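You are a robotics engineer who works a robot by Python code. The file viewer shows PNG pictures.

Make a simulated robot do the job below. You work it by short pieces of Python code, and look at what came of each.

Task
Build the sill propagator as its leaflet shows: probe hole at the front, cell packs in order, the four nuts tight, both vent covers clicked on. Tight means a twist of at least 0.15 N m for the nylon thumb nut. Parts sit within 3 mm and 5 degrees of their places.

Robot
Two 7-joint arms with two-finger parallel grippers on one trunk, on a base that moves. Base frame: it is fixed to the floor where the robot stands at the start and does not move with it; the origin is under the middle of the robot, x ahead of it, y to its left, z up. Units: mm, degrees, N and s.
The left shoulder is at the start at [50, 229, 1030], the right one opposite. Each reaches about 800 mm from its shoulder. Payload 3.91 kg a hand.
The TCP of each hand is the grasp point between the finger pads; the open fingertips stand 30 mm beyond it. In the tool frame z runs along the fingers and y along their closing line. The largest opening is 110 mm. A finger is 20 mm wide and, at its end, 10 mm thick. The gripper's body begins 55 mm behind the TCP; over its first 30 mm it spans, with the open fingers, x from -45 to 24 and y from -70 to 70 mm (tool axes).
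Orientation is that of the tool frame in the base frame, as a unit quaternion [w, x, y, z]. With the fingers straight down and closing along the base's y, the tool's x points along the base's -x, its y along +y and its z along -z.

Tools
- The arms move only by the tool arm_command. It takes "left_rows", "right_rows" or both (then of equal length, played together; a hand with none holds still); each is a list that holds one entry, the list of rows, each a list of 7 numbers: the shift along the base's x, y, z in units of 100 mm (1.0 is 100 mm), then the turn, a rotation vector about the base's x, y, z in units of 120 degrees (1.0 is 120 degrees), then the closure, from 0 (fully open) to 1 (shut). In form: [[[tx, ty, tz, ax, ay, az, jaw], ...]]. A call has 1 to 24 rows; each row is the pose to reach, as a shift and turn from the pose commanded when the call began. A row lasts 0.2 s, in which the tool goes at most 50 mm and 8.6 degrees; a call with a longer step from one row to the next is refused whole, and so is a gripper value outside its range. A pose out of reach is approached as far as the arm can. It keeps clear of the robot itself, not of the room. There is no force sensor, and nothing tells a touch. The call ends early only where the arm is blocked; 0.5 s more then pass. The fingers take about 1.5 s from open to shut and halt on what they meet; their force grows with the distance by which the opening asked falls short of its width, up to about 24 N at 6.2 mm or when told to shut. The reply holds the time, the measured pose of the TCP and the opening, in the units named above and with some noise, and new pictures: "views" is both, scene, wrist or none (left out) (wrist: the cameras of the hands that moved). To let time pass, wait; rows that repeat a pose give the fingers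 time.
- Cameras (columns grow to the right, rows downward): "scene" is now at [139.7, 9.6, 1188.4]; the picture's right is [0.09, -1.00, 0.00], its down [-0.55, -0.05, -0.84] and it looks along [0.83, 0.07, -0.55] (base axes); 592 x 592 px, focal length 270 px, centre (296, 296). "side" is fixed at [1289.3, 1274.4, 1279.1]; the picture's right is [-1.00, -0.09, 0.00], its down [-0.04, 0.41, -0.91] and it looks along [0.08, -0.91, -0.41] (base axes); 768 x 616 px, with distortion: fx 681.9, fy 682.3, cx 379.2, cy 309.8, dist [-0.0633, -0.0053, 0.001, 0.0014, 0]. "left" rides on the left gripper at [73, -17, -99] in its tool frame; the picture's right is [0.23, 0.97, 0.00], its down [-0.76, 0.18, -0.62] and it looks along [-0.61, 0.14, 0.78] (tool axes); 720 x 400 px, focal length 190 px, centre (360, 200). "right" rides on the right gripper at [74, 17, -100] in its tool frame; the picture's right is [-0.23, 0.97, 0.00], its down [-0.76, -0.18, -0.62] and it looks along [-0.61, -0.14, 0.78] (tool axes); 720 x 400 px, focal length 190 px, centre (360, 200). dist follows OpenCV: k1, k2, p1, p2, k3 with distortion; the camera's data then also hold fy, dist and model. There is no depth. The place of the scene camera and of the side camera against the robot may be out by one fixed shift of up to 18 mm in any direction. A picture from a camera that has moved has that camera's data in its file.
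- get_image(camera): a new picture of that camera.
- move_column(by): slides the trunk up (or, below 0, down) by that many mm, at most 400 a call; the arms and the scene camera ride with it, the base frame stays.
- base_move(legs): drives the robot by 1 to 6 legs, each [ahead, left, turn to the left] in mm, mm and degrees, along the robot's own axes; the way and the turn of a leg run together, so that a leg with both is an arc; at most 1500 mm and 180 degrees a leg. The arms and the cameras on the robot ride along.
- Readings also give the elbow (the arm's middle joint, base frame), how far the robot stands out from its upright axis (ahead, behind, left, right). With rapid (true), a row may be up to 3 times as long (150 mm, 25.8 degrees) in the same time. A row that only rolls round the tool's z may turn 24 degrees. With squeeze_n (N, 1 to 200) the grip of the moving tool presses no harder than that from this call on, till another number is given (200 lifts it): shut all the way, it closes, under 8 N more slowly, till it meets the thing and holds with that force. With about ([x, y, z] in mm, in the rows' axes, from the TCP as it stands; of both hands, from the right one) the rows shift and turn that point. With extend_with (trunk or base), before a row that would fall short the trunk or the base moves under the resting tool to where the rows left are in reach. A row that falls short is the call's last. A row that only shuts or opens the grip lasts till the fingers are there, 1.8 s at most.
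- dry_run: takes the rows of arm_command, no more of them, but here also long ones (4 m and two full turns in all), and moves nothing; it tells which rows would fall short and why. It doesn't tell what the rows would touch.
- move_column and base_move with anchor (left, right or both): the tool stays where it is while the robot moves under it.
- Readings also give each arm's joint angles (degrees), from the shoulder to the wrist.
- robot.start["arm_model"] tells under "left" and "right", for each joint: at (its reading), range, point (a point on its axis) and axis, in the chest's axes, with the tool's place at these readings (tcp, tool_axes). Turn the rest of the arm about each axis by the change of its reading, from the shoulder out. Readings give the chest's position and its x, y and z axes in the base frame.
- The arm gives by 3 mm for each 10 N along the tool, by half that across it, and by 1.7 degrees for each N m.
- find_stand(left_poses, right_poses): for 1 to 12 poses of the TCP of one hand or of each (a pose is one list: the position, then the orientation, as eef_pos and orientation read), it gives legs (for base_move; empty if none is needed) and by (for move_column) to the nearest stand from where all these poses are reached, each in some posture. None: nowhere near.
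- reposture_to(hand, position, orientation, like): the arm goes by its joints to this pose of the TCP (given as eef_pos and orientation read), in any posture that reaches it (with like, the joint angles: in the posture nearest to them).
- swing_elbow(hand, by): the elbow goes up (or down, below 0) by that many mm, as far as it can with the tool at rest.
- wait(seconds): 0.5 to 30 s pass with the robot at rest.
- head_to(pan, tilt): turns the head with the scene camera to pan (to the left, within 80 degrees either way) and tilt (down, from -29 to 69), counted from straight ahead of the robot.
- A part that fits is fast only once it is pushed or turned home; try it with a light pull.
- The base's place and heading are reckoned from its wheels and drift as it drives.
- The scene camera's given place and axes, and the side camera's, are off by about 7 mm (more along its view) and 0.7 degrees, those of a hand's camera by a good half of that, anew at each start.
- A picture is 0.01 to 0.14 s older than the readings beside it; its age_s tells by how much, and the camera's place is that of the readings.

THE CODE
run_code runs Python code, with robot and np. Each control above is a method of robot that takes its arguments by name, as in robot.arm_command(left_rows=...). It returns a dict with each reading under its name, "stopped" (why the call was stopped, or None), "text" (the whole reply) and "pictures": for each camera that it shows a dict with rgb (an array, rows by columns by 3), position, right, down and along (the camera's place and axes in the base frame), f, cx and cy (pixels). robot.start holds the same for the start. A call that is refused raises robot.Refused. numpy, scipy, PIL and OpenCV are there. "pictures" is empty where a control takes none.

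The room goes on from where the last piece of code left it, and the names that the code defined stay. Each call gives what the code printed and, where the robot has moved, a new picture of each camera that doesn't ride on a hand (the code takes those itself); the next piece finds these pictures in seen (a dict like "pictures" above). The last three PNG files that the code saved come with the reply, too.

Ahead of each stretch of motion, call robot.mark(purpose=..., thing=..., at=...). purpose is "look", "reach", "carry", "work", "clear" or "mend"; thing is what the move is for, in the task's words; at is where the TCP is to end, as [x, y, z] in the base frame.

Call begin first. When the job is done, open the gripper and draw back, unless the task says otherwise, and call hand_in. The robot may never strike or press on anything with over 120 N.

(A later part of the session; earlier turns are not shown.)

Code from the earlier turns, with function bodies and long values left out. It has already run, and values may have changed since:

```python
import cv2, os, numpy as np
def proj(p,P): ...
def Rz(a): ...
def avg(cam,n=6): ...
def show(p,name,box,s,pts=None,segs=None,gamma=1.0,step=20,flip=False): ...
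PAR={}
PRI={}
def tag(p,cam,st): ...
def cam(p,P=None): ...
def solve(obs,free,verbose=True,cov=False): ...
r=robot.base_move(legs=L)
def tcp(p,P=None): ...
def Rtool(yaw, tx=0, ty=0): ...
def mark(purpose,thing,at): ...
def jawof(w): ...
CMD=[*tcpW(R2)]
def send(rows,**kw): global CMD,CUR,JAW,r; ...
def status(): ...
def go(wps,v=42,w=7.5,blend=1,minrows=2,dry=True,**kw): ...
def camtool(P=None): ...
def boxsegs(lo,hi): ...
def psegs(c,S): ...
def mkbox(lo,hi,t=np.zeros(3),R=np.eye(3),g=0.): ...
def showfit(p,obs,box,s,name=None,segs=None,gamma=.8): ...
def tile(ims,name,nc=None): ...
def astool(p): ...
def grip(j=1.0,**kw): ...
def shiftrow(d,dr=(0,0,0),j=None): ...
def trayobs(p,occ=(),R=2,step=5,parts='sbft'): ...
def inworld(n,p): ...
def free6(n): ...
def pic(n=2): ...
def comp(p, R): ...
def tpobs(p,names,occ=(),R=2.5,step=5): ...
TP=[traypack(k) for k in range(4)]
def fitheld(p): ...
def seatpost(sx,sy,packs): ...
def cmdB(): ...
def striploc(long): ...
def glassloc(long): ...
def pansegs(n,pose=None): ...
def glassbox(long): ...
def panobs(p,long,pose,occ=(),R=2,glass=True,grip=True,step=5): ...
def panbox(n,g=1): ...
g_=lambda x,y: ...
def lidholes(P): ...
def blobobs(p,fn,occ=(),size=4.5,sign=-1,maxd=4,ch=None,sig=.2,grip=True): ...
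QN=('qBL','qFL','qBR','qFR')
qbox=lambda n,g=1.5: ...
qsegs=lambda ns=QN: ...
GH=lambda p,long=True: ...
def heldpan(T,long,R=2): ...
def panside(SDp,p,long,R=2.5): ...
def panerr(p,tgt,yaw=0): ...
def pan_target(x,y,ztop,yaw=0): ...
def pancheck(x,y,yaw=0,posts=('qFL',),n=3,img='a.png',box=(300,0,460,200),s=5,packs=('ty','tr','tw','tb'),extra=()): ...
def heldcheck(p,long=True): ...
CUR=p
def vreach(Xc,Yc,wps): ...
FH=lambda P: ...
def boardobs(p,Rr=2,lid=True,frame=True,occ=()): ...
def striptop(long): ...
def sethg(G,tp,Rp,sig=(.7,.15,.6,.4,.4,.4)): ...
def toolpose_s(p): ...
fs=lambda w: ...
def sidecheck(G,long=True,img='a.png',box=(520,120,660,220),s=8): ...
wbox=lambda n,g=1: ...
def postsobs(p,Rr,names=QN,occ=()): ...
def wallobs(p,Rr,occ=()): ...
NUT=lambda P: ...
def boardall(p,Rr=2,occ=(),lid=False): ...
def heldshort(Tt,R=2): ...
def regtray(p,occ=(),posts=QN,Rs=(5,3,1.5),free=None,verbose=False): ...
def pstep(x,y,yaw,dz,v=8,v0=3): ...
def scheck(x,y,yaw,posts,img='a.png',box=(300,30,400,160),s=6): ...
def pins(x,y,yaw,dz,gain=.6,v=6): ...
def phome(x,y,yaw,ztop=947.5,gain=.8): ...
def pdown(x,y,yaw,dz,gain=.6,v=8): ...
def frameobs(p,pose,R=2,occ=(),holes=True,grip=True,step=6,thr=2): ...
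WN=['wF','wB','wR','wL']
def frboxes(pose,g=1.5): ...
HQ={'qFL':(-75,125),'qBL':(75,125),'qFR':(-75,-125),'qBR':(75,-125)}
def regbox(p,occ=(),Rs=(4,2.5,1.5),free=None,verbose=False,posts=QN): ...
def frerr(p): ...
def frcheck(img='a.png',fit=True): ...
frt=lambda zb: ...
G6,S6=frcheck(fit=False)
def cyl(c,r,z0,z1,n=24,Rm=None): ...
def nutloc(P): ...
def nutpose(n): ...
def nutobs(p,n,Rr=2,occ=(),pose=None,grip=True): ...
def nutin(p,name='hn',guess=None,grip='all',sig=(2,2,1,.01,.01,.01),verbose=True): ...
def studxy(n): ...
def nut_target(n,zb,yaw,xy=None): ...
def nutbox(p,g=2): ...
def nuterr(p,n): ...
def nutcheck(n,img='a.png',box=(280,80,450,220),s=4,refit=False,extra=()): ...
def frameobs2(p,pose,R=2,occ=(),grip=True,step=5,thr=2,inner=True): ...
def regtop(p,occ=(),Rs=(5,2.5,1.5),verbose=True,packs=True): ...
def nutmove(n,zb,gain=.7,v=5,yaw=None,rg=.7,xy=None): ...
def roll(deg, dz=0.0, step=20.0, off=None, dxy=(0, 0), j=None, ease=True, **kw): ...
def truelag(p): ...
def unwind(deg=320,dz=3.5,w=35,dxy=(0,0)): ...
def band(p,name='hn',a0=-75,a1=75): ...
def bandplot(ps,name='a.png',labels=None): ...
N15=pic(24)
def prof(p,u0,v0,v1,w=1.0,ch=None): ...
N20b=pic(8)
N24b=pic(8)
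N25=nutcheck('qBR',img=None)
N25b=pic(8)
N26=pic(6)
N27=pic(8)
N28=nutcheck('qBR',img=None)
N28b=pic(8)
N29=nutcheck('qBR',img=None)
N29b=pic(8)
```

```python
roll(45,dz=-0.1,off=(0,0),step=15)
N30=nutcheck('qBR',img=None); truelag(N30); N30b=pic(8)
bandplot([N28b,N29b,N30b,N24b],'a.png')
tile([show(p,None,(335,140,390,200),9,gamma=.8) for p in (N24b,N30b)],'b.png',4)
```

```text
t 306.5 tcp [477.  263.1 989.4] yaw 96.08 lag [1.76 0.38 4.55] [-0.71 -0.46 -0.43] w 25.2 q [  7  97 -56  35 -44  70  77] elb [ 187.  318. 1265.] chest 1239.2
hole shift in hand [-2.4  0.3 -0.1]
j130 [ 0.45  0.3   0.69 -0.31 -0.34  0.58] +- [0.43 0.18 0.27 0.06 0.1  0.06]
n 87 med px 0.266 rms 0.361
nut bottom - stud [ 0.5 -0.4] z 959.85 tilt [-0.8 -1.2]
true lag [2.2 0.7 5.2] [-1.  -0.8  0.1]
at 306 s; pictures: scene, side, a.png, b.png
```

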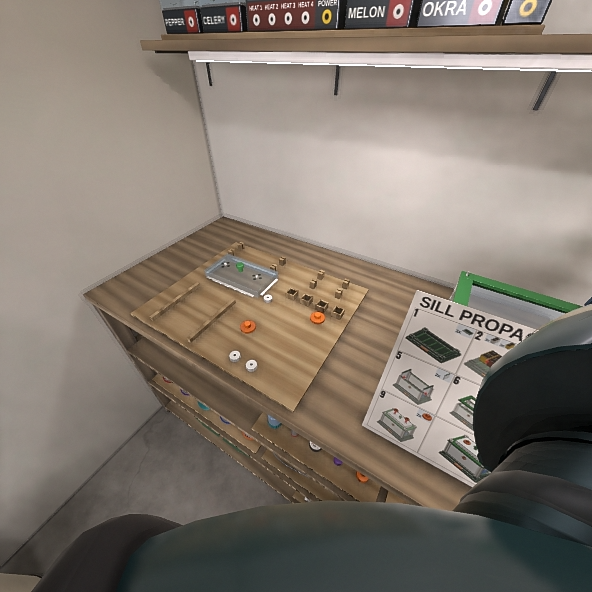

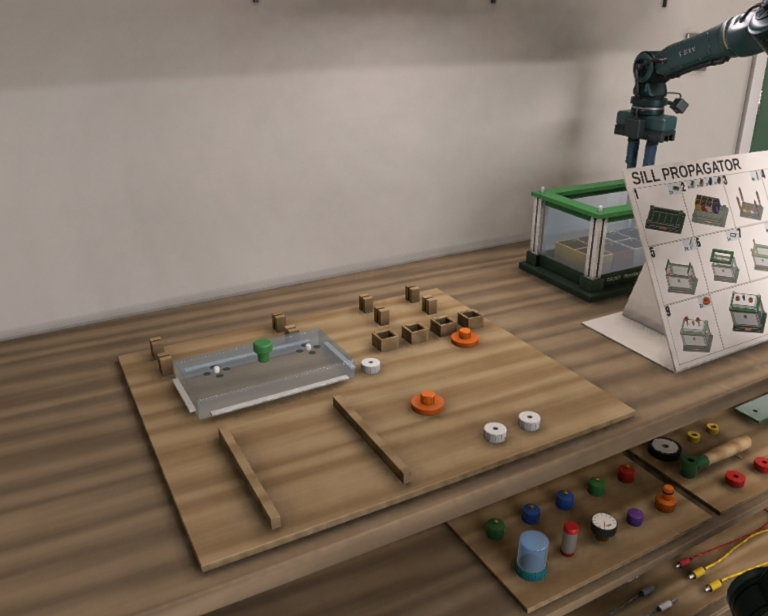

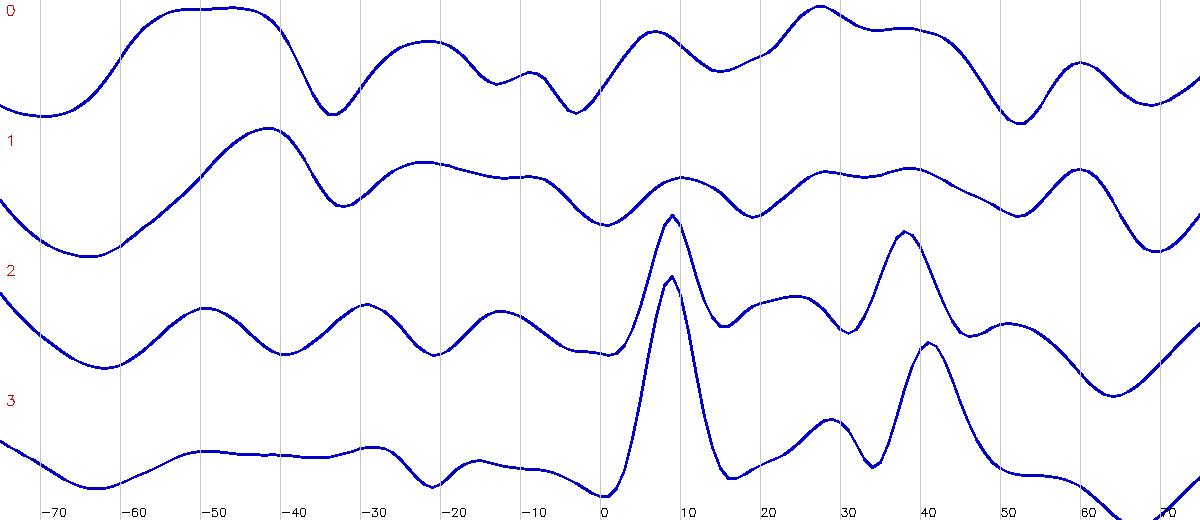

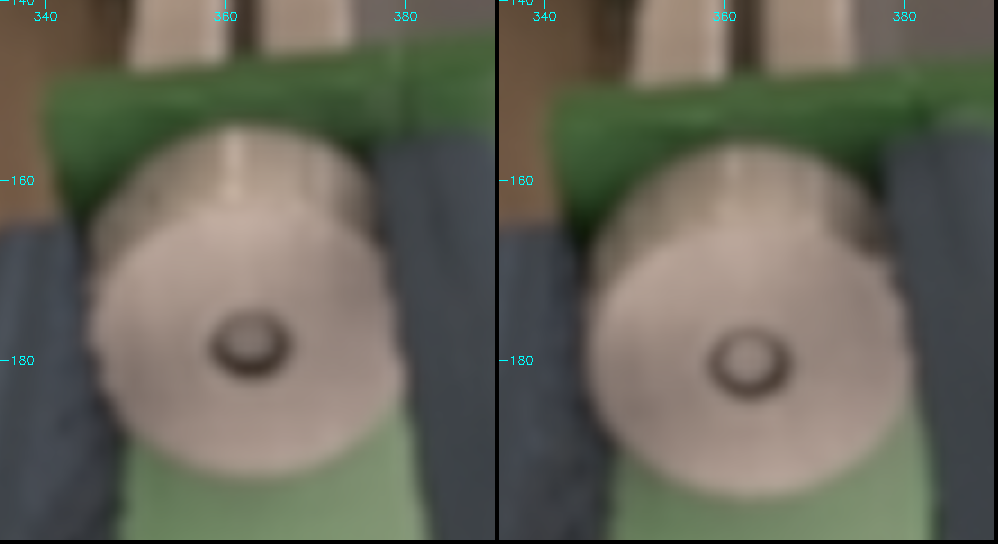

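```python
roll(14,dz=0,off=(0,0),step=7)
N31=nutcheck('qBR',img=None); truelag(N31); N31b=pic(8)
bandplot([N30b,N31b],'a.png')
tile([show(p,None,(280,80,450,220),4,gamma=.8) for p in (N30b,N31b)],'b.png',4)
Sx=tag(avg('side',8),'side',None)
d=np.abs(Sx['rgbf']-S6['rgbf']).mean(2); 
def shiftbetween(A,B,box):
    x0,y0,x1,y1=box; a=A['rgbf'].mean(2)[y0:y1,x0:x1].astype(np.float32); b=B['rgbf'].mean(2)[y0:y1,x0:x1].astype(np.float32)
    M=np.eye(2,3,dtype=np.float32); cc,M=cv2.findTransformECC(a,b,M,cv2.MOTION_TRANSLATION,(3,100,1e-6),None,1); return M[:,2].round(2),round(cc,3)
for nme,box in (('tray BL',(515,245,560,280)),('tray FL',(570,270,615,305)),('stud FL',(588,200,615,240)),('stud BL',(528,182,556,215)),('nut',(480,415,545,445))): print(nme,shiftbetween(S6,Sx,box))
```

```text
t 307.3 tcp [478.2 263.6 988.1] yaw 82.11 lag [3.01 0.89 3.24] [-0.75 -0.09 -0.4 ] w 24.9 q [  6  97 -54  35 -44  71  91] elb [ 193.  316. 1261.] chest 1239.1
hole shift in hand [-1.6  0.5 -0. ]
j132 [ 1.57  1.09  2.74 -0.42 -0.12  0.53] +- [0.47 0.12 0.18 0.04 0.09 0.05]
n 138 med px 0.235 rms 0.337
nut bottom - stud [2.5 0.8] z 960.58 tilt [-0.9 -0.6]
true lag [4.6 2.  6. ] [-1.2 -0.2  0.1]
tray BL (array([ 0., -0.], dtype=float32), 0.997)
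tray FL (array([-0.2,  0. ], dtype=float32), 0.995)
stud FL (array([-0.6, -0.6], dtype=float32), 0.967)
stud BL (array([-0.2, -0.6], dtype=float32), 0.951)
nut (array([-0.,  0.], dtype=float32), 1.0)
at 307 s; pictures: scene, side, a.png, b.png
```

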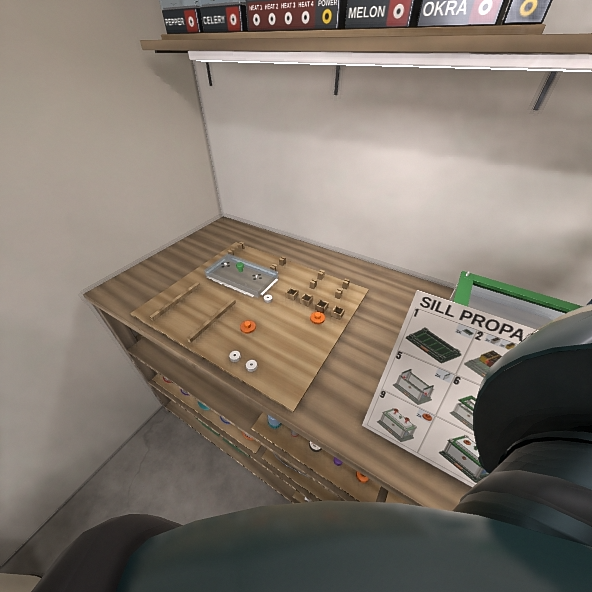

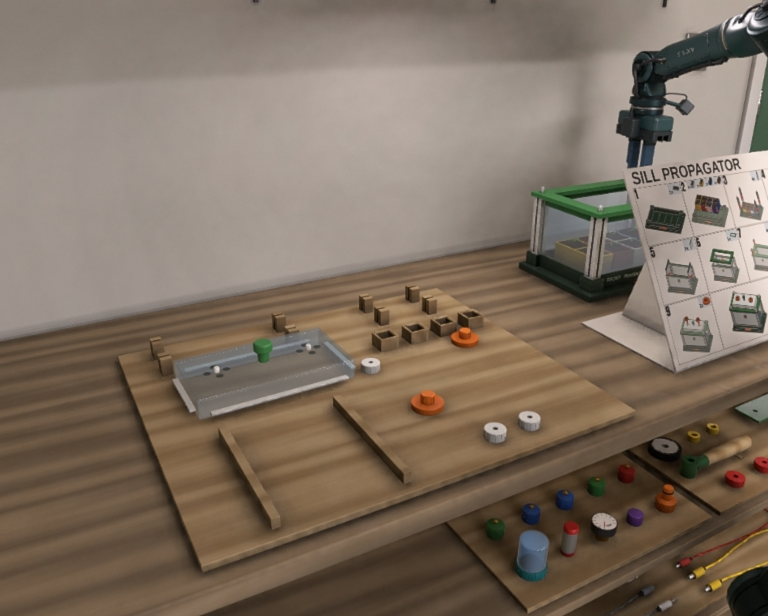

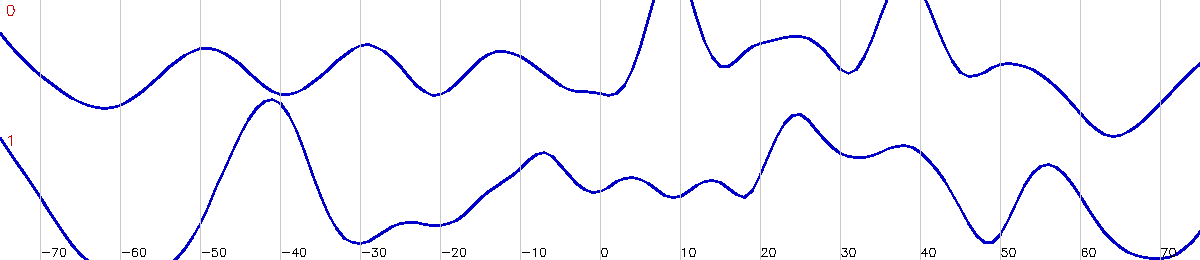

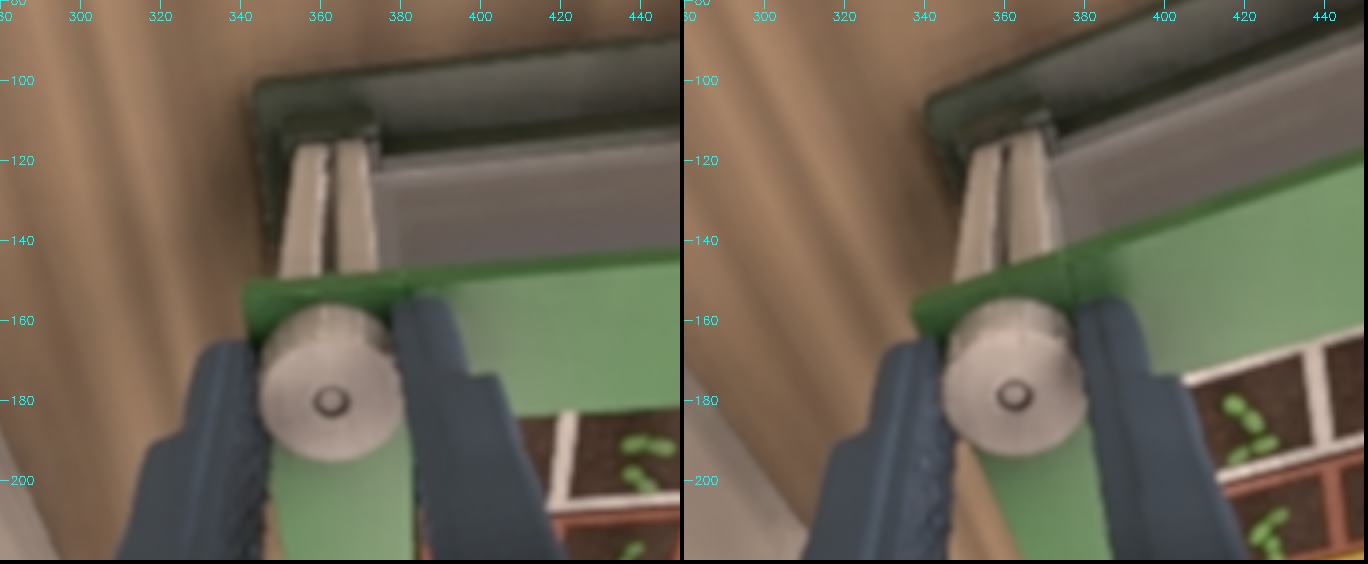

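```python
def leave_to_nut(n,yaw_end,yaw0):
    pc,Rc=cmdB(); nn=PAR[n]
    mark('clear','thumb nut',pc+[0,0,40])
    grip(jawof(38))
    mark('reach','next thumb nut',(nn[0],nn[1],841))
    Rh=Rtool(yaw_end); ph=np.array([nn[0],nn[1],868])-[3.,1,4.]
    Y=lambda f:Rtool(yaw0+(yaw_end-yaw0)*f)
    return pc,Rc,ph,Rh,Y
pc,Rc,ph,Rh,Y=leave_to_nut('n2',-150,-278)
go([(pc+[0,0,24],Rc,None,24),(pc+[-12,45,48],Y(.08),None),([400,560,1035],Y(.45),None),([290,760,1005],Y(.72),None),([90,880,915],Y(.97),None),(ph,Rh,jawof(40),30)],v=47,w=8.2)
M1=pic(3)
NN=['n2','n3','n4']
for Rr in (4,1.5):
    o=sum([nutobs(M1,n,Rr) for n in NN],[]); solve(o,[M1['jit']],verbose=(Rr<2))
print(tcp(M1)[0],PAR['n2']); truelag(M1)
showfit(M1,o,(100,0,620,280),2.6,'a.png');
```

```text
t 308.0 tcp [477.9 262.9 988.8] yaw 82.08 lag [2.66 0.11 3.9 ] [-0.46 -0.54 -0.43] w 37.5 q [  6  98 -56  36 -43  70  90] elb [ 191.  313. 1267.] chest 1239.2
t 314.3 tcp [ 59.8 893.1 869.8] yaw -150.63 lag [4.   0.18 5.75] [ 0.72  0.01 -0.63] w 39.7 q [  57   28  -74   82 -118   85   82] elb [ 151.  607. 1093.] chest 1238.7
j134 [ 0.11  1.1  -1.79 -0.07 -0.06 -0.17] +- [0.38 0.41 0.27 0.13 0.14 0.09]
n 102 med px 0.14 rms 0.289
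[ 59.9 894.2 868. ] [ 58.8 893.9 820.7]
true lag [4.1 1.3 4. ] [ 0.7 -0.  -0.8]
at 314 s; pictures: scene, side, a.png
```

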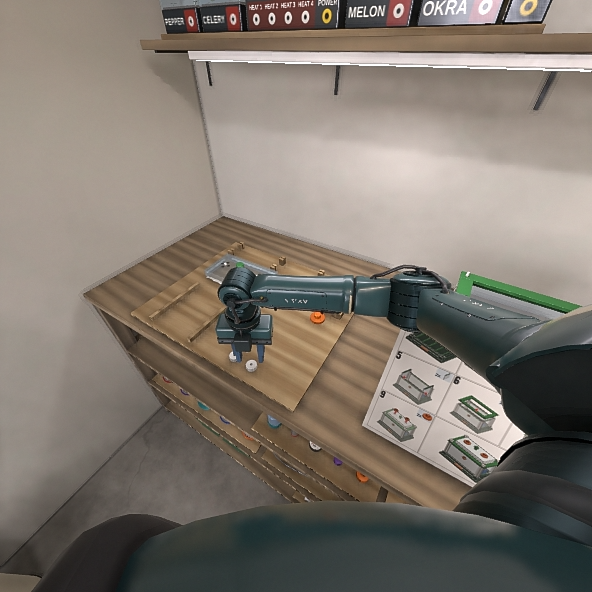

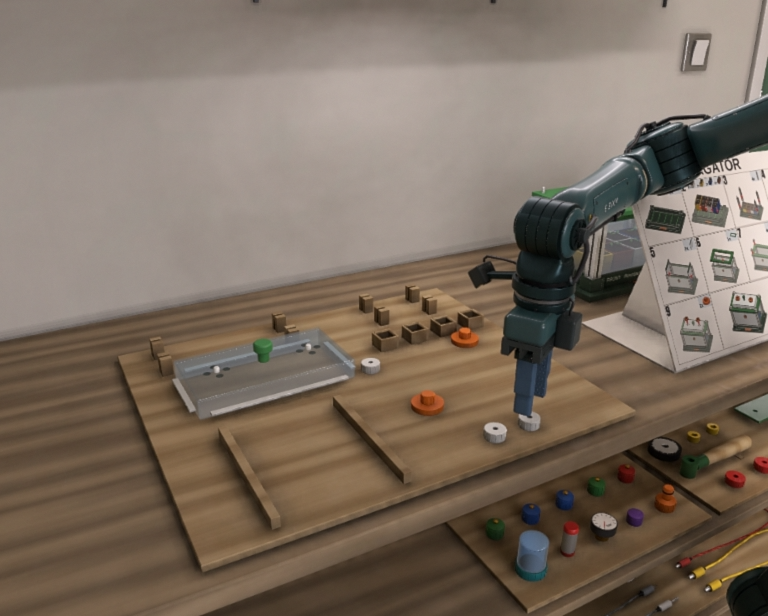

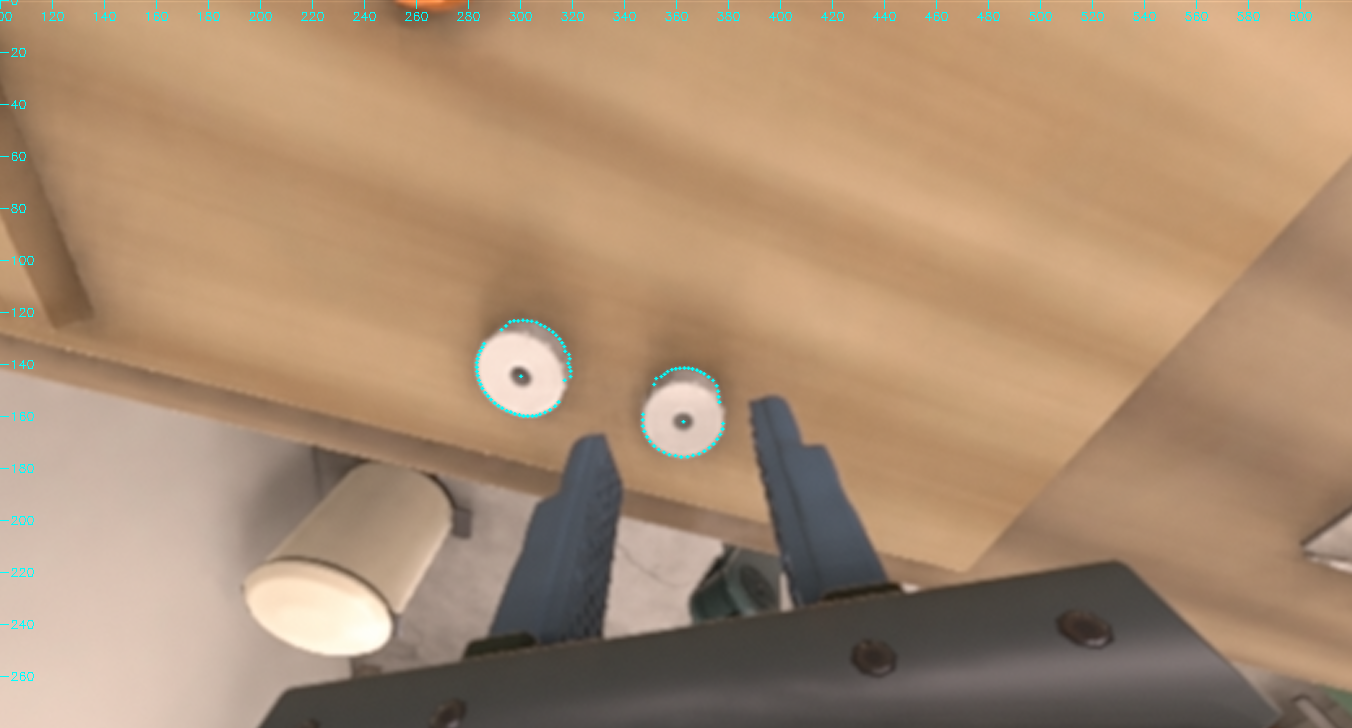

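```python
Sy=tag(avg('side',8),'side',None)
for nme,box in (('leaflet foot',(650,330,720,375)),('leaflet mid',(670,240,760,320)),('leaflet top',(725,152,765,180))): print(nme,shiftbetween(Sx,Sy,box))
print(r['text'])
print(robot.start['arm_model']['right'])
```

```text
leaflet foot (array([0., 0.], dtype=float32), 0.998)
leaflet mid (array([0., 0.], dtype=float32), 0.998)
leaflet top (array([ 1. , -0.2], dtype=float32), 0.587)
t: 314.3
left_eef_pos: [830.4, 1077.7, 823.9]
left_orientation: [-0.001, 0.745, 0.667, -0.001]
left_width: 109.7
left_joint angles: [89.3, 2.9, 145.4, 126.2, 131.0, 49.0, -65.2]
left_elbow: [1008.8, 955.2, 1221.1]
right_eef_pos: [1170.0, 570.6, 868.8]
right_orientation: [-0.004, 0.972, -0.235, 0.003]
right_width: 39.7
right_joint angles: [57.4, 27.8, -73.9, 81.9, -118.4, 85.1, 81.7]
right_elbow: [979.9, 337.4, 1092.9]
right joints allow a turn about the tool's z of: [110.0, -260.0]
trunk travel left (down, up): [-460.0, 43.0]
robot x, y, heading: [668.9, 673.3, 3.4]
stands out: [573.0, 295.0, 493.0, 427.0]
chest position: [666.9, 675.8, 1238.7]
chest axes: [[0.9982, 0.0601, 0.0], [-0.0601, 0.9982, 0.0], [0.0, 0.0, 1.0]]
head pan, tilt: [-30.0, 42.0]
{'at': [94.2, 39.96, -64.1, 111.24, -75.58, 115.16, -104.73], 'range': [[-66.0, 170.0], [-23.0, 147.0], [-147.0, 147.0], [2.0, 144.0], [-164.0, 164.0], [-115.0, 115.0], [-172.0, 172.0]], 'point': [[50.0, -164.6, 0.0], [50.0, -229.0, 0.0], [121.1, -288.7, 5.2], [297.9, -414.3, 27.0], [338.2, -337.2, 72.3], [385.1, -158.7, 159.0], [385.1, -158.7, 104.0]], 'axis': [[0.0, -1.0, 0.0], [0.0732, 0.0, -0.9973], [0.7645, -0.6422, 0.0561], [-0.3456, -0.3348, 0.8766], [0.2302, 0.8754, 0.4252], [-0.9671, 0.2544, 0.0], [0.0, 0.0, -1.0]], 'slides': [False, False, False, False, False, False, False], 'tcp': [385.1, -158.7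, -31.0], 'tool_axes': [[-1.0, 0.0001, 0.0], [0.0001, 1.0, 0.0], [0.0, 0.0, -1.0]]}
at 314 s; pictures: none, as the robot has not moved
```

```python
def swing(by):
    global r,CUR,CMD
    r=robot.swing_elbow(hand='right',by=by)
    if r['stopped']: print('STOPPED',r['stopped'])
    p=pic(3); status(); return p
M2=swing(110)
for Rr in (4,1.5):
    o=sum([nutobs(M2,n,Rr) for n in NN],[]); solve(o,[M2['jit']],verbose=(Rr<2))
print(tcp(M2)[0],PAR['n2']); truelag(M2);
```

```text
t 315.9 tcp [ 60.2 893.4 869.1] yaw -150.8 lag [4.37 0.44 5.1 ] [ 0.67 -0.04 -0.8 ] w 39.7 q [  85   26 -116   82  -91   61   89] elb [ 164.  649. 1204.] chest 1236.7
j135 [-0.63  1.49 -0.73 -0.   -0.02 -0.1 ] +- [0.38 0.41 0.27 0.13 0.14 0.09]
n 102 med px 0.128 rms 0.24
[ 59.6 894.9 868.4] [ 58.8 893.9 820.7]
true lag [3.7 1.9 4.4] [ 0.7 -0.1 -0.9]
at 316 s; pictures: scene, side
```

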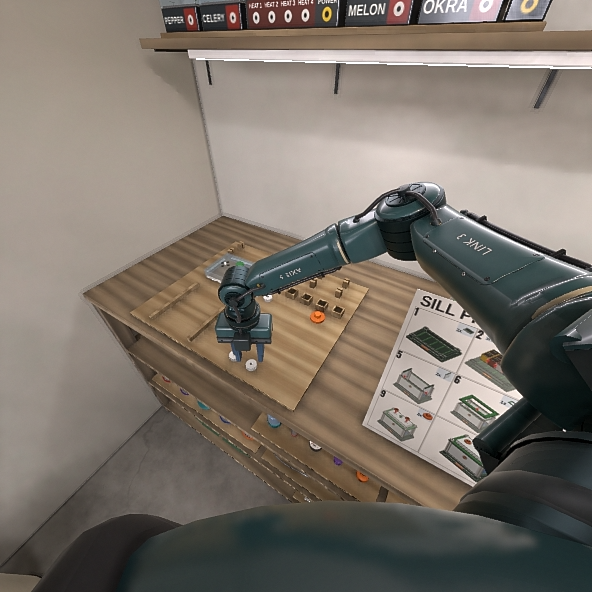

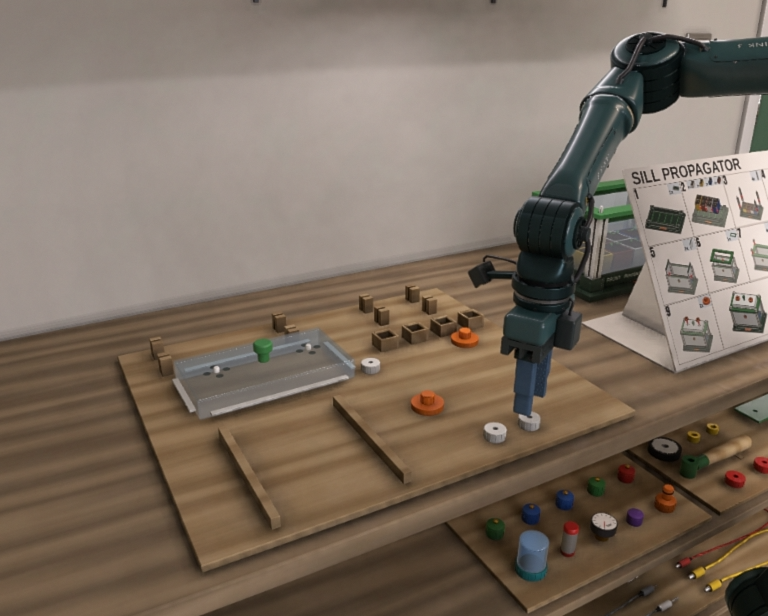

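```python
Sz=tag(avg('side',6),'side',None); t,R=tcp(M2)
hs=boxsegs((58,0,-118),(96,36,-84))@R.T+t
show(Sz,'b.png',(450,240,600,420),6,segs=psegs(cam(Sz),hs),pts=[(proj(cam(Sz),t+R@camtool()['position']),(0,255,255))],gamma=.7)
def picknut(n,yaw,sq=18):
    nn=PAR[n]
    pt,Rt=comp((nn[0],nn[1],840.3),Rtool(yaw)); pc,Rc=cmdB(); pt[:2]=pc[:2]+.75*(pt-pc)[:2]
    go([(pt+[0,0,12],Rt,jawof(37),18),(pt,Rt,jawof(35),10)])
    p=pic(3); Tp,o=nutin(p,guess=[0,0,19.3]); x=PAR['hn'][0]
    if abs(x)>1.6:
        pc,Rc=cmdB(); d=Rc@np.array([x*.5,0,0]); d[2]=0
        send([shiftrow(d,j=jawof(30))]+[shiftrow(d,j=1.0)]*3,squeeze_n=sq)
    else: grip(1.0,squeeze_n=sq)
    p=pic(3); Tp,o=nutin(p,guess=[PAR['hn'][0],0,PAR['hn'][2]],sig=(2,.5,.5,.01,.01,.01))
    showfit(Tp,o,(310,130,420,230),6,'a.png'); return p
M3=picknut('n2',-150)
```

```text
t 317.2 tcp [ 58.3 893.6 839.8] yaw -149.65 lag [3.05 1.34 3.9 ] [ 0.73 -0.49 -0.54] w 35.6 q [  82   24 -117   78  -92   59   87] elb [ 155.  657. 1184.] chest 1236.7
hn [ 0.72  0.38 17.9  -0.   -0.   -0.  ] +- [0.21 0.07 0.34 0.01 0.01 0.01]
n 58 med px 0.126 rms 0.35
t 318.0 tcp [ 58.3 893.6 839.9] yaw -149.64 lag [3.06 1.35 3.99] [ 0.74 -0.5  -0.54] w 24.2 q [  82   24 -117   78  -92   59   87] elb [ 156.  657. 1185.] chest 1236.7
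hn [ 0.55  0.23 18.23 -0.   -0.    0.  ] +- [0.2  0.08 0.32 0.01 0.01 0.01]
n 40 med px 0.124 rms 0.33
at 318 s; pictures: scene, side, b.png, a.png
```

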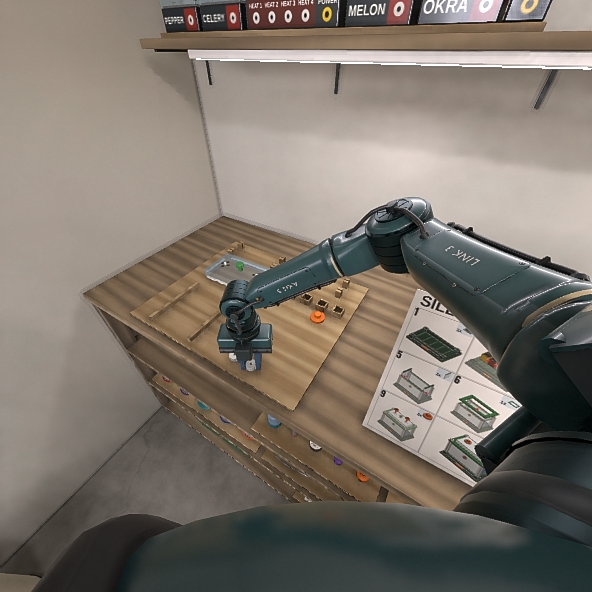

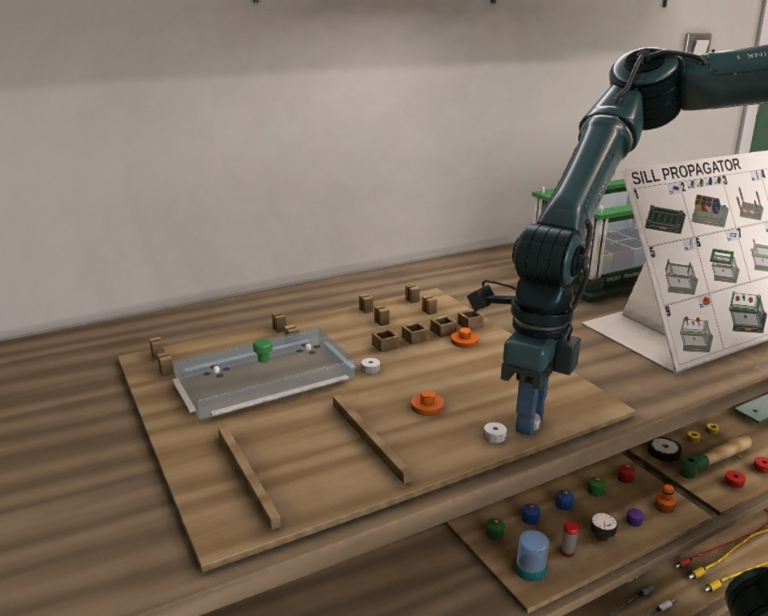

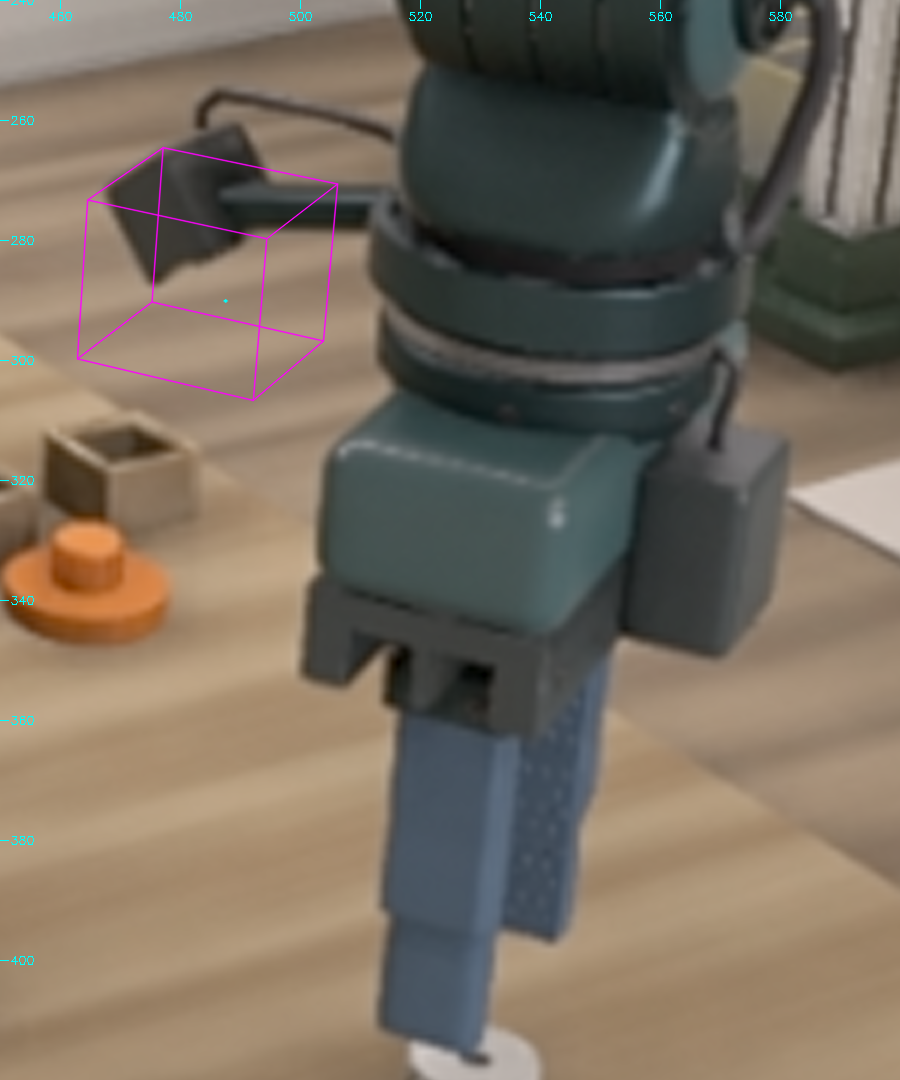

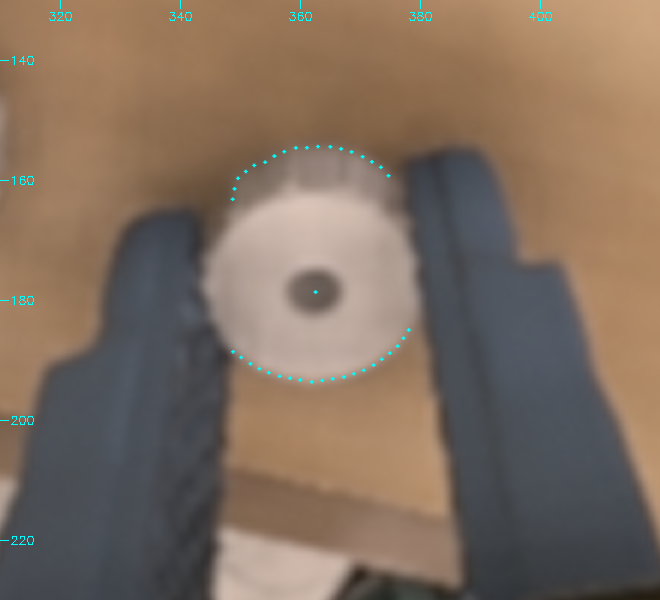

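```python
PAR['hn'][1]=0
def carry_nut(n,yaw0,yaw1,via,lagv=(3,1,4)):
    pt,Rt=nut_target(n,978,yaw1)
    mark('carry','thumb nut',pt-[0,0,16])
    pc,Rc=cmdB(); ph=pt-np.array(lagv); Rh=Rt
    P=[pc+[0,0,30]]+[np.array(v,float) for v in via]+[ph+[2,30,16]]; s=np.r_[0,np.cumsum(np.linalg.norm(np.diff(P,axis=0),axis=1))]; s/=s[-1]
    go([(P[0],Rc,None,25)]+[(p,Rtool(yaw0+(yaw1-yaw0)*f),None) for p,f in zip(P[1:],s[1:])]+[(ph,Rh,None,22)],v=47,w=8.3)
    print([l for l in r['text'].split('\n') if 'allow' in l])
carry_nut('qFR',-149.5,2,[(125,870,950),(330,730,1030),(365,500,1035)])
M4=nutcheck('qFR',box=(160,0,560,280),s=2.4)
```

```text
t 323.0 tcp [ 328.6  266.8 1007.3] yaw 1.17 lag [3.39 1.45 3.46] [-0.25  0.53 -0.83] w 24.2 q [ 106  131  -99   91 -100   93 -161] elb [  43.  183. 1190.] chest 1242.3
["right joints allow a turn about the tool's z of: [340.0, -10.0]"]
hole shift in hand [ 0.5 -0.1  0. ]
j138 [-1.5  -1.98  2.79 -0.09 -0.25  0.12] +- [0.16 0.46 0.33 0.09 0.04 0.04]
n 185 med px 0.212 rms 0.312
nut bottom - stud [-1.3 -1.7] z 980.26 tilt [-0.3  0.3]
at 323 s; pictures: scene, side, a.png
```

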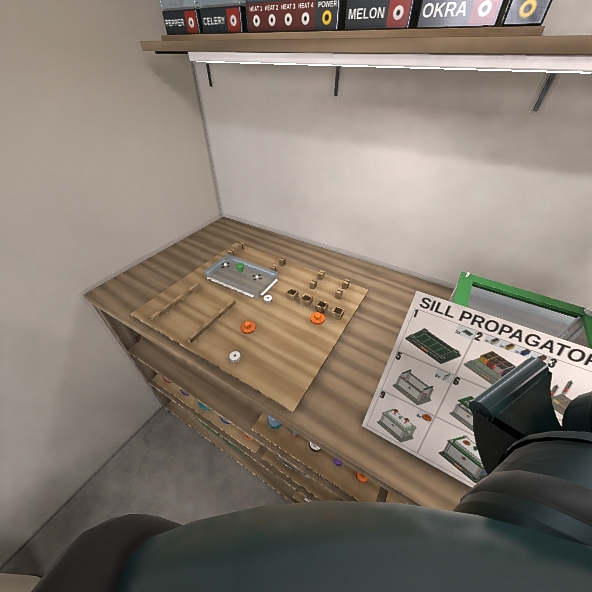

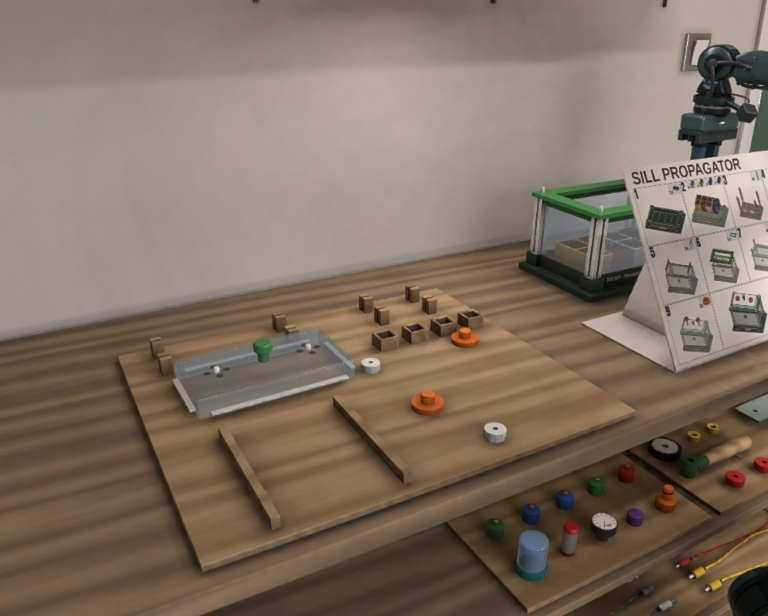

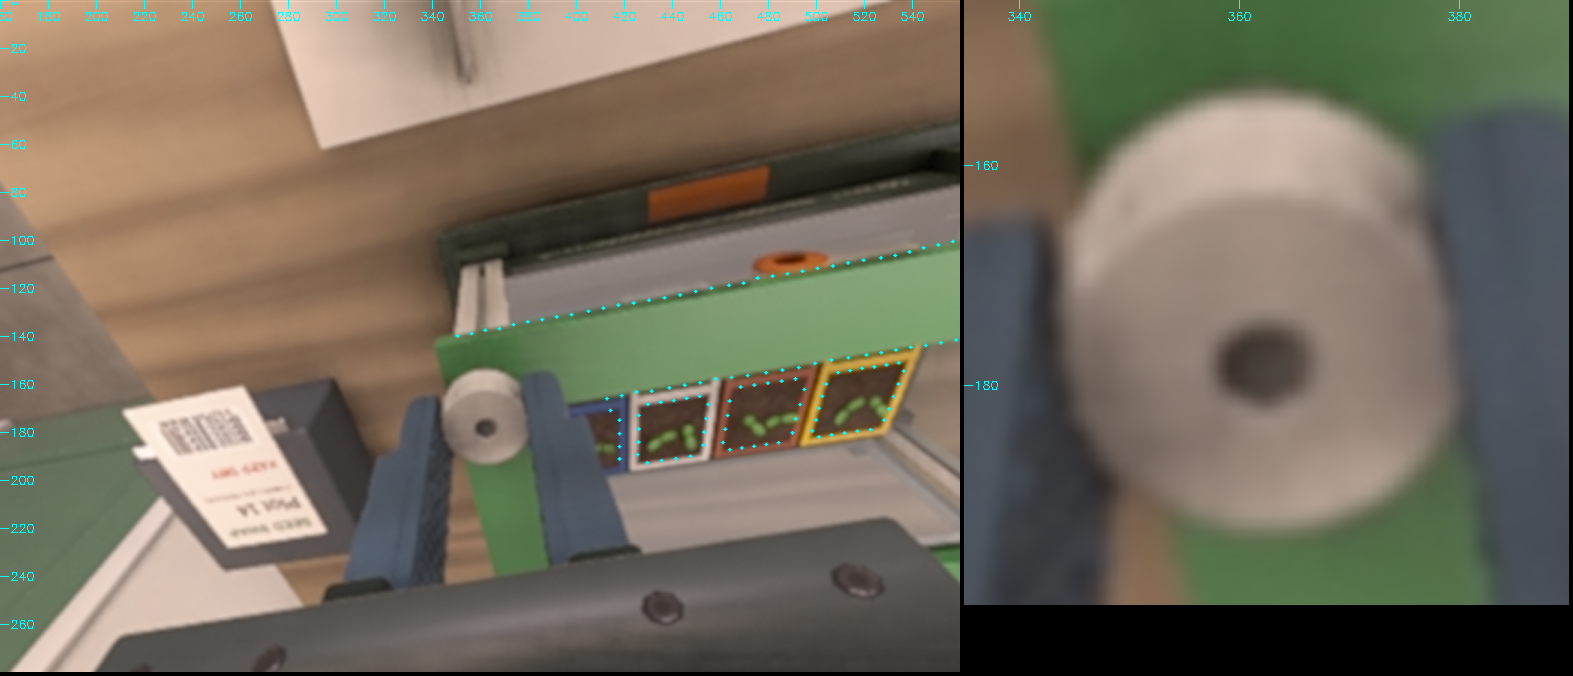

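```python
def tightocc(p):
    t,R=tcp(p); w=p['w']; B=[mkbox((-45,-68,-120),(24,68,-55),t,R,2)]
    for s in (1,-1):
        for z0,z1,th in ((5,30,11.5),(-56,6,17)):
            ys=sorted((s*(w/2+.3),s*(w/2+th))); B.append(mkbox((-10,ys[0],z0),(10,ys[1],z1),t,R,.6))
    a,Rn=inworld('hn',p)(PAR)
    for k in (0,30,60): B.append(mkbox((-13.6,-7,-12.3),(13.6,7,.5),a,Rn@Rz(k*2)))
    return B
def regtop2(p,Rs=(4,2.5,1.5),verbose=True,occ=()):
    PRI['frB']=(np.r_[PAR['frB'][:2],957.8,0,0,PAR['frB'][5]],np.array([1,1,.3,.1,.1,.3]))
    for Rr in Rs:
        B=tightocc(p)+list(occ)
        o=frameobs2(p,free6('frB'),Rr,B,grip=False,step=3.5)+tpobs(p,('ty','tr','tw','tb'),B+frboxes(free6('frB'),2.5),Rr)
        o+=trayobs(p,B+TP+frboxes(free6('frB'),2.5)+[qbox(n,3) for n in QN]+[wbox(n) for n in WN],Rr,parts='sft')
        solve(o,[p['jit'],'frB'],verbose=verbose and Rr==Rs[-1])
    return o
def holexy(n): t,R=free6('frB')(PAR); return (t+R@[*HQ[n],0])[:2]
o=regtop2(M4); b=nuterr(M4,'qFR'); print('hole-nominal',holexy('qFR')-studxy('qFR'),'nut-hole',b[:2]-holexy('qFR'))
showfit(M4,o,(320,70,480,250),6,'a.png',segs=np.concatenate([boxsegs((-10,-10,-110),(10,10,0))@free6('qFR')(PAR)[1].T+free6('qFR')(PAR)[0]]));
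```

```text
j138 [-0.62 -1.45  2.56 -0.03 -0.04 -0.01] +- [0.43 0.42 0.33 0.08 0.08 0.05]
frB [405.48 388.45 958.16   0.13   0.02  -1.23] +- [0.21 0.19 0.2  0.08 0.08 0.06]
n 349 med px 0.228 rms 0.399
nut bottom - stud [-0.5 -1.1] z 980.02 tilt [-0.3  0.5]
hole-nominal [ 0.2 -1.3] nut-hole [-0.7  0.1]
at 323 s; pictures: a.png
```

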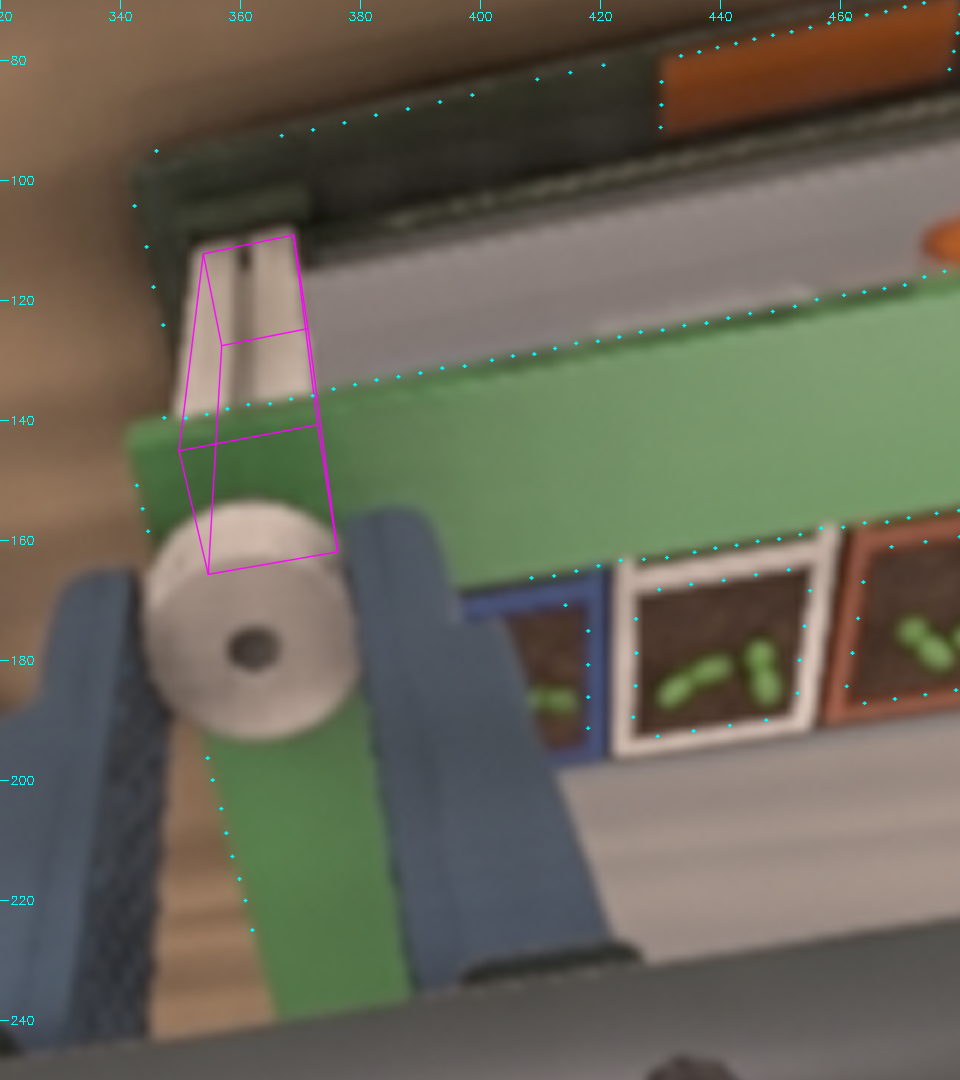

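```python
def nutcheck2(n,img='a.png',box=(300,90,450,230),s=4):
    p=pic(4); old=PAR['hn'].copy(); pr=PRI['hn']; PRI['hn']=(old.copy(),np.array([1,.3,.3,.01,.01,.01]))
    oh=blobobs(astool(p),lambda P:P['hn'][None,:3],size=2.5,maxd=4,sig=.15,grip=False)
    if oh: solve(oh,['hn'],verbose=False)
    print('hole shift in hand',(PAR['hn']-old)[:3].round(2)); PRI['hn']=pr; PAR['hn'][:]=old
    o=regtop2(p); b=nuterr(p,n); print('hole-nominal',holexy(n)-studxy(n),'nut-hole',b[:2]-holexy(n)); truelag(p)
    if img: tile([showfit(p,o,box,s),show(p,None,(335,145,390,200),10,gamma=.8)],img)
    return p
PAR['hn'][0]+=0.4
pc,Rc=cmdB()
go([(pc+[0.3,0.2,-8],Rc,None,4)])
M5=nutcheck2('qFR')
```

```text
t 324.1 tcp [329.1 268.2 999.3] yaw 1.1 lag [3.61 2.57 3.5 ] [-0.27  0.42 -0.9 ] w 24.2 q [ 106  131 -101   91 -100   92 -161] elb [  44.  183. 1185.] chest 1242.3
hole shift in hand [ 0.2 -0.1 -0. ]
j139 [-1.07 -1.52  2.31 -0.12  0.06  0.01] +- [0.43 0.4  0.35 0.08 0.08 0.05]
frB [405.43 388.34 958.16   0.23   0.04  -1.21] +- [0.22 0.2  0.2  0.08 0.08 0.06]
n 340 med px 0.2 rms 0.403
nut bottom - stud [-0.8  0.1] z 971.82 tilt [-0.4  0.5]
hole-nominal [ 0.2 -1.4] nut-hole [-1.   1.5]
true lag [2.5 1.1 5.8] [-0.4  0.5 -0.9]
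at 324 s; pictures: scene, side, a.png
```

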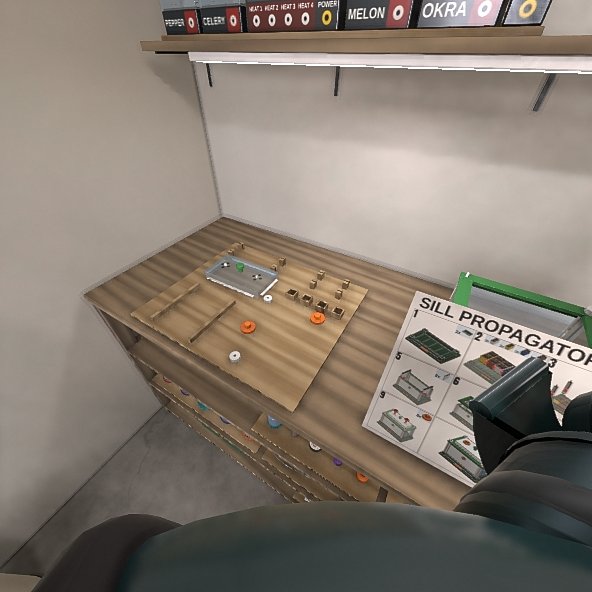

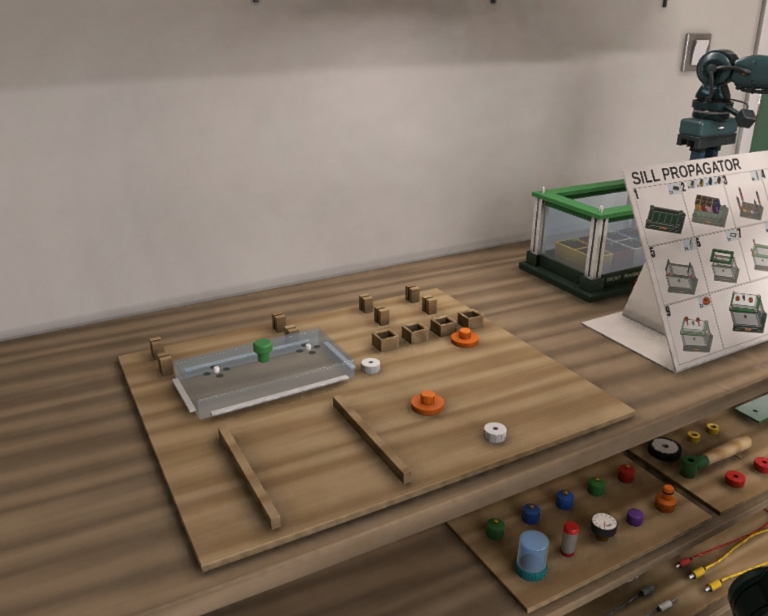

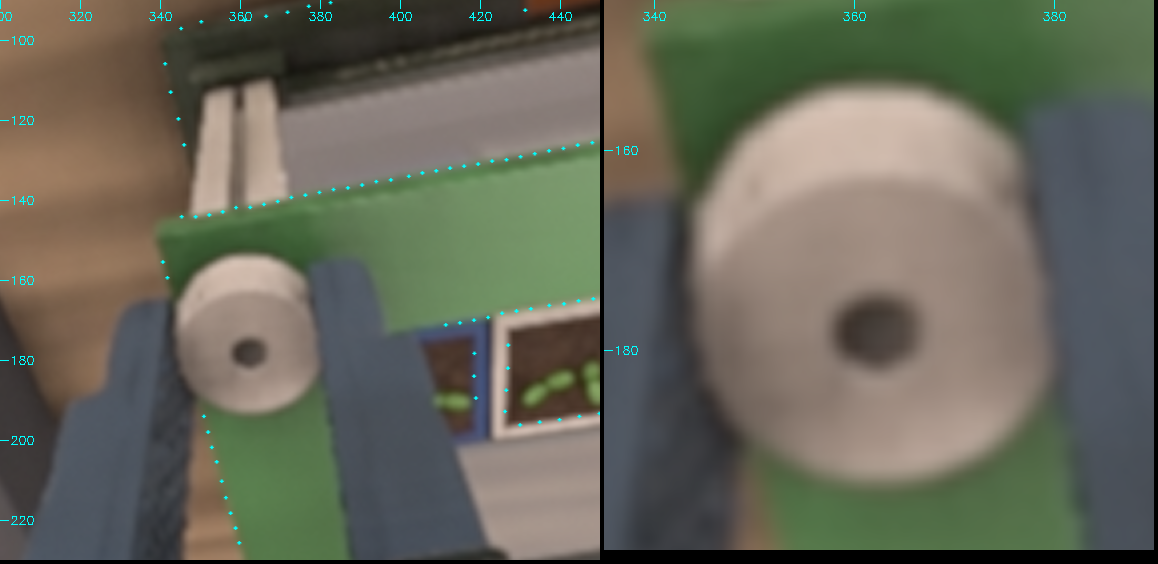

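```python
pc,Rc=cmdB()
go([(pc+[0.3,-0.4,-1],Rc,None,1.5),(pc+[0.3,-0.4,-11.5],Rc,None,3.5)])
M6=nutcheck2('qFR')
```

```text
t 325.3 tcp [329.3 267.2 993.9] yaw 1.05 lag [3.49 1.98 9.56] [-0.28  0.38 -0.95] w 24.2 q [ 106  131 -102   90 -101   91 -161] elb [  42.  180. 1180.] chest 1237.7
hole shift in hand [ 0.2 -0.1 -0. ]
j140 [-1.32 -0.86  0.24  0.02  0.06  0.08] +- [0.43 0.39 0.35 0.08 0.08 0.06]
frB [405.48 388.28 958.34   0.15   0.07  -1.21] +- [0.23 0.2  0.2  0.08 0.08 0.06]
n 334 med px 0.167 rms 0.39
nut bottom - stud [-0.9 -0.2] z 964.31 tilt [-0.2  0.4]
hole-nominal [ 0.2 -1.5] nut-hole [-1.1  1.3]
true lag [2.2 1.1 9.8] [-0.3  0.4 -0.9]
at 325 s; pictures: scene, side, a.png
```

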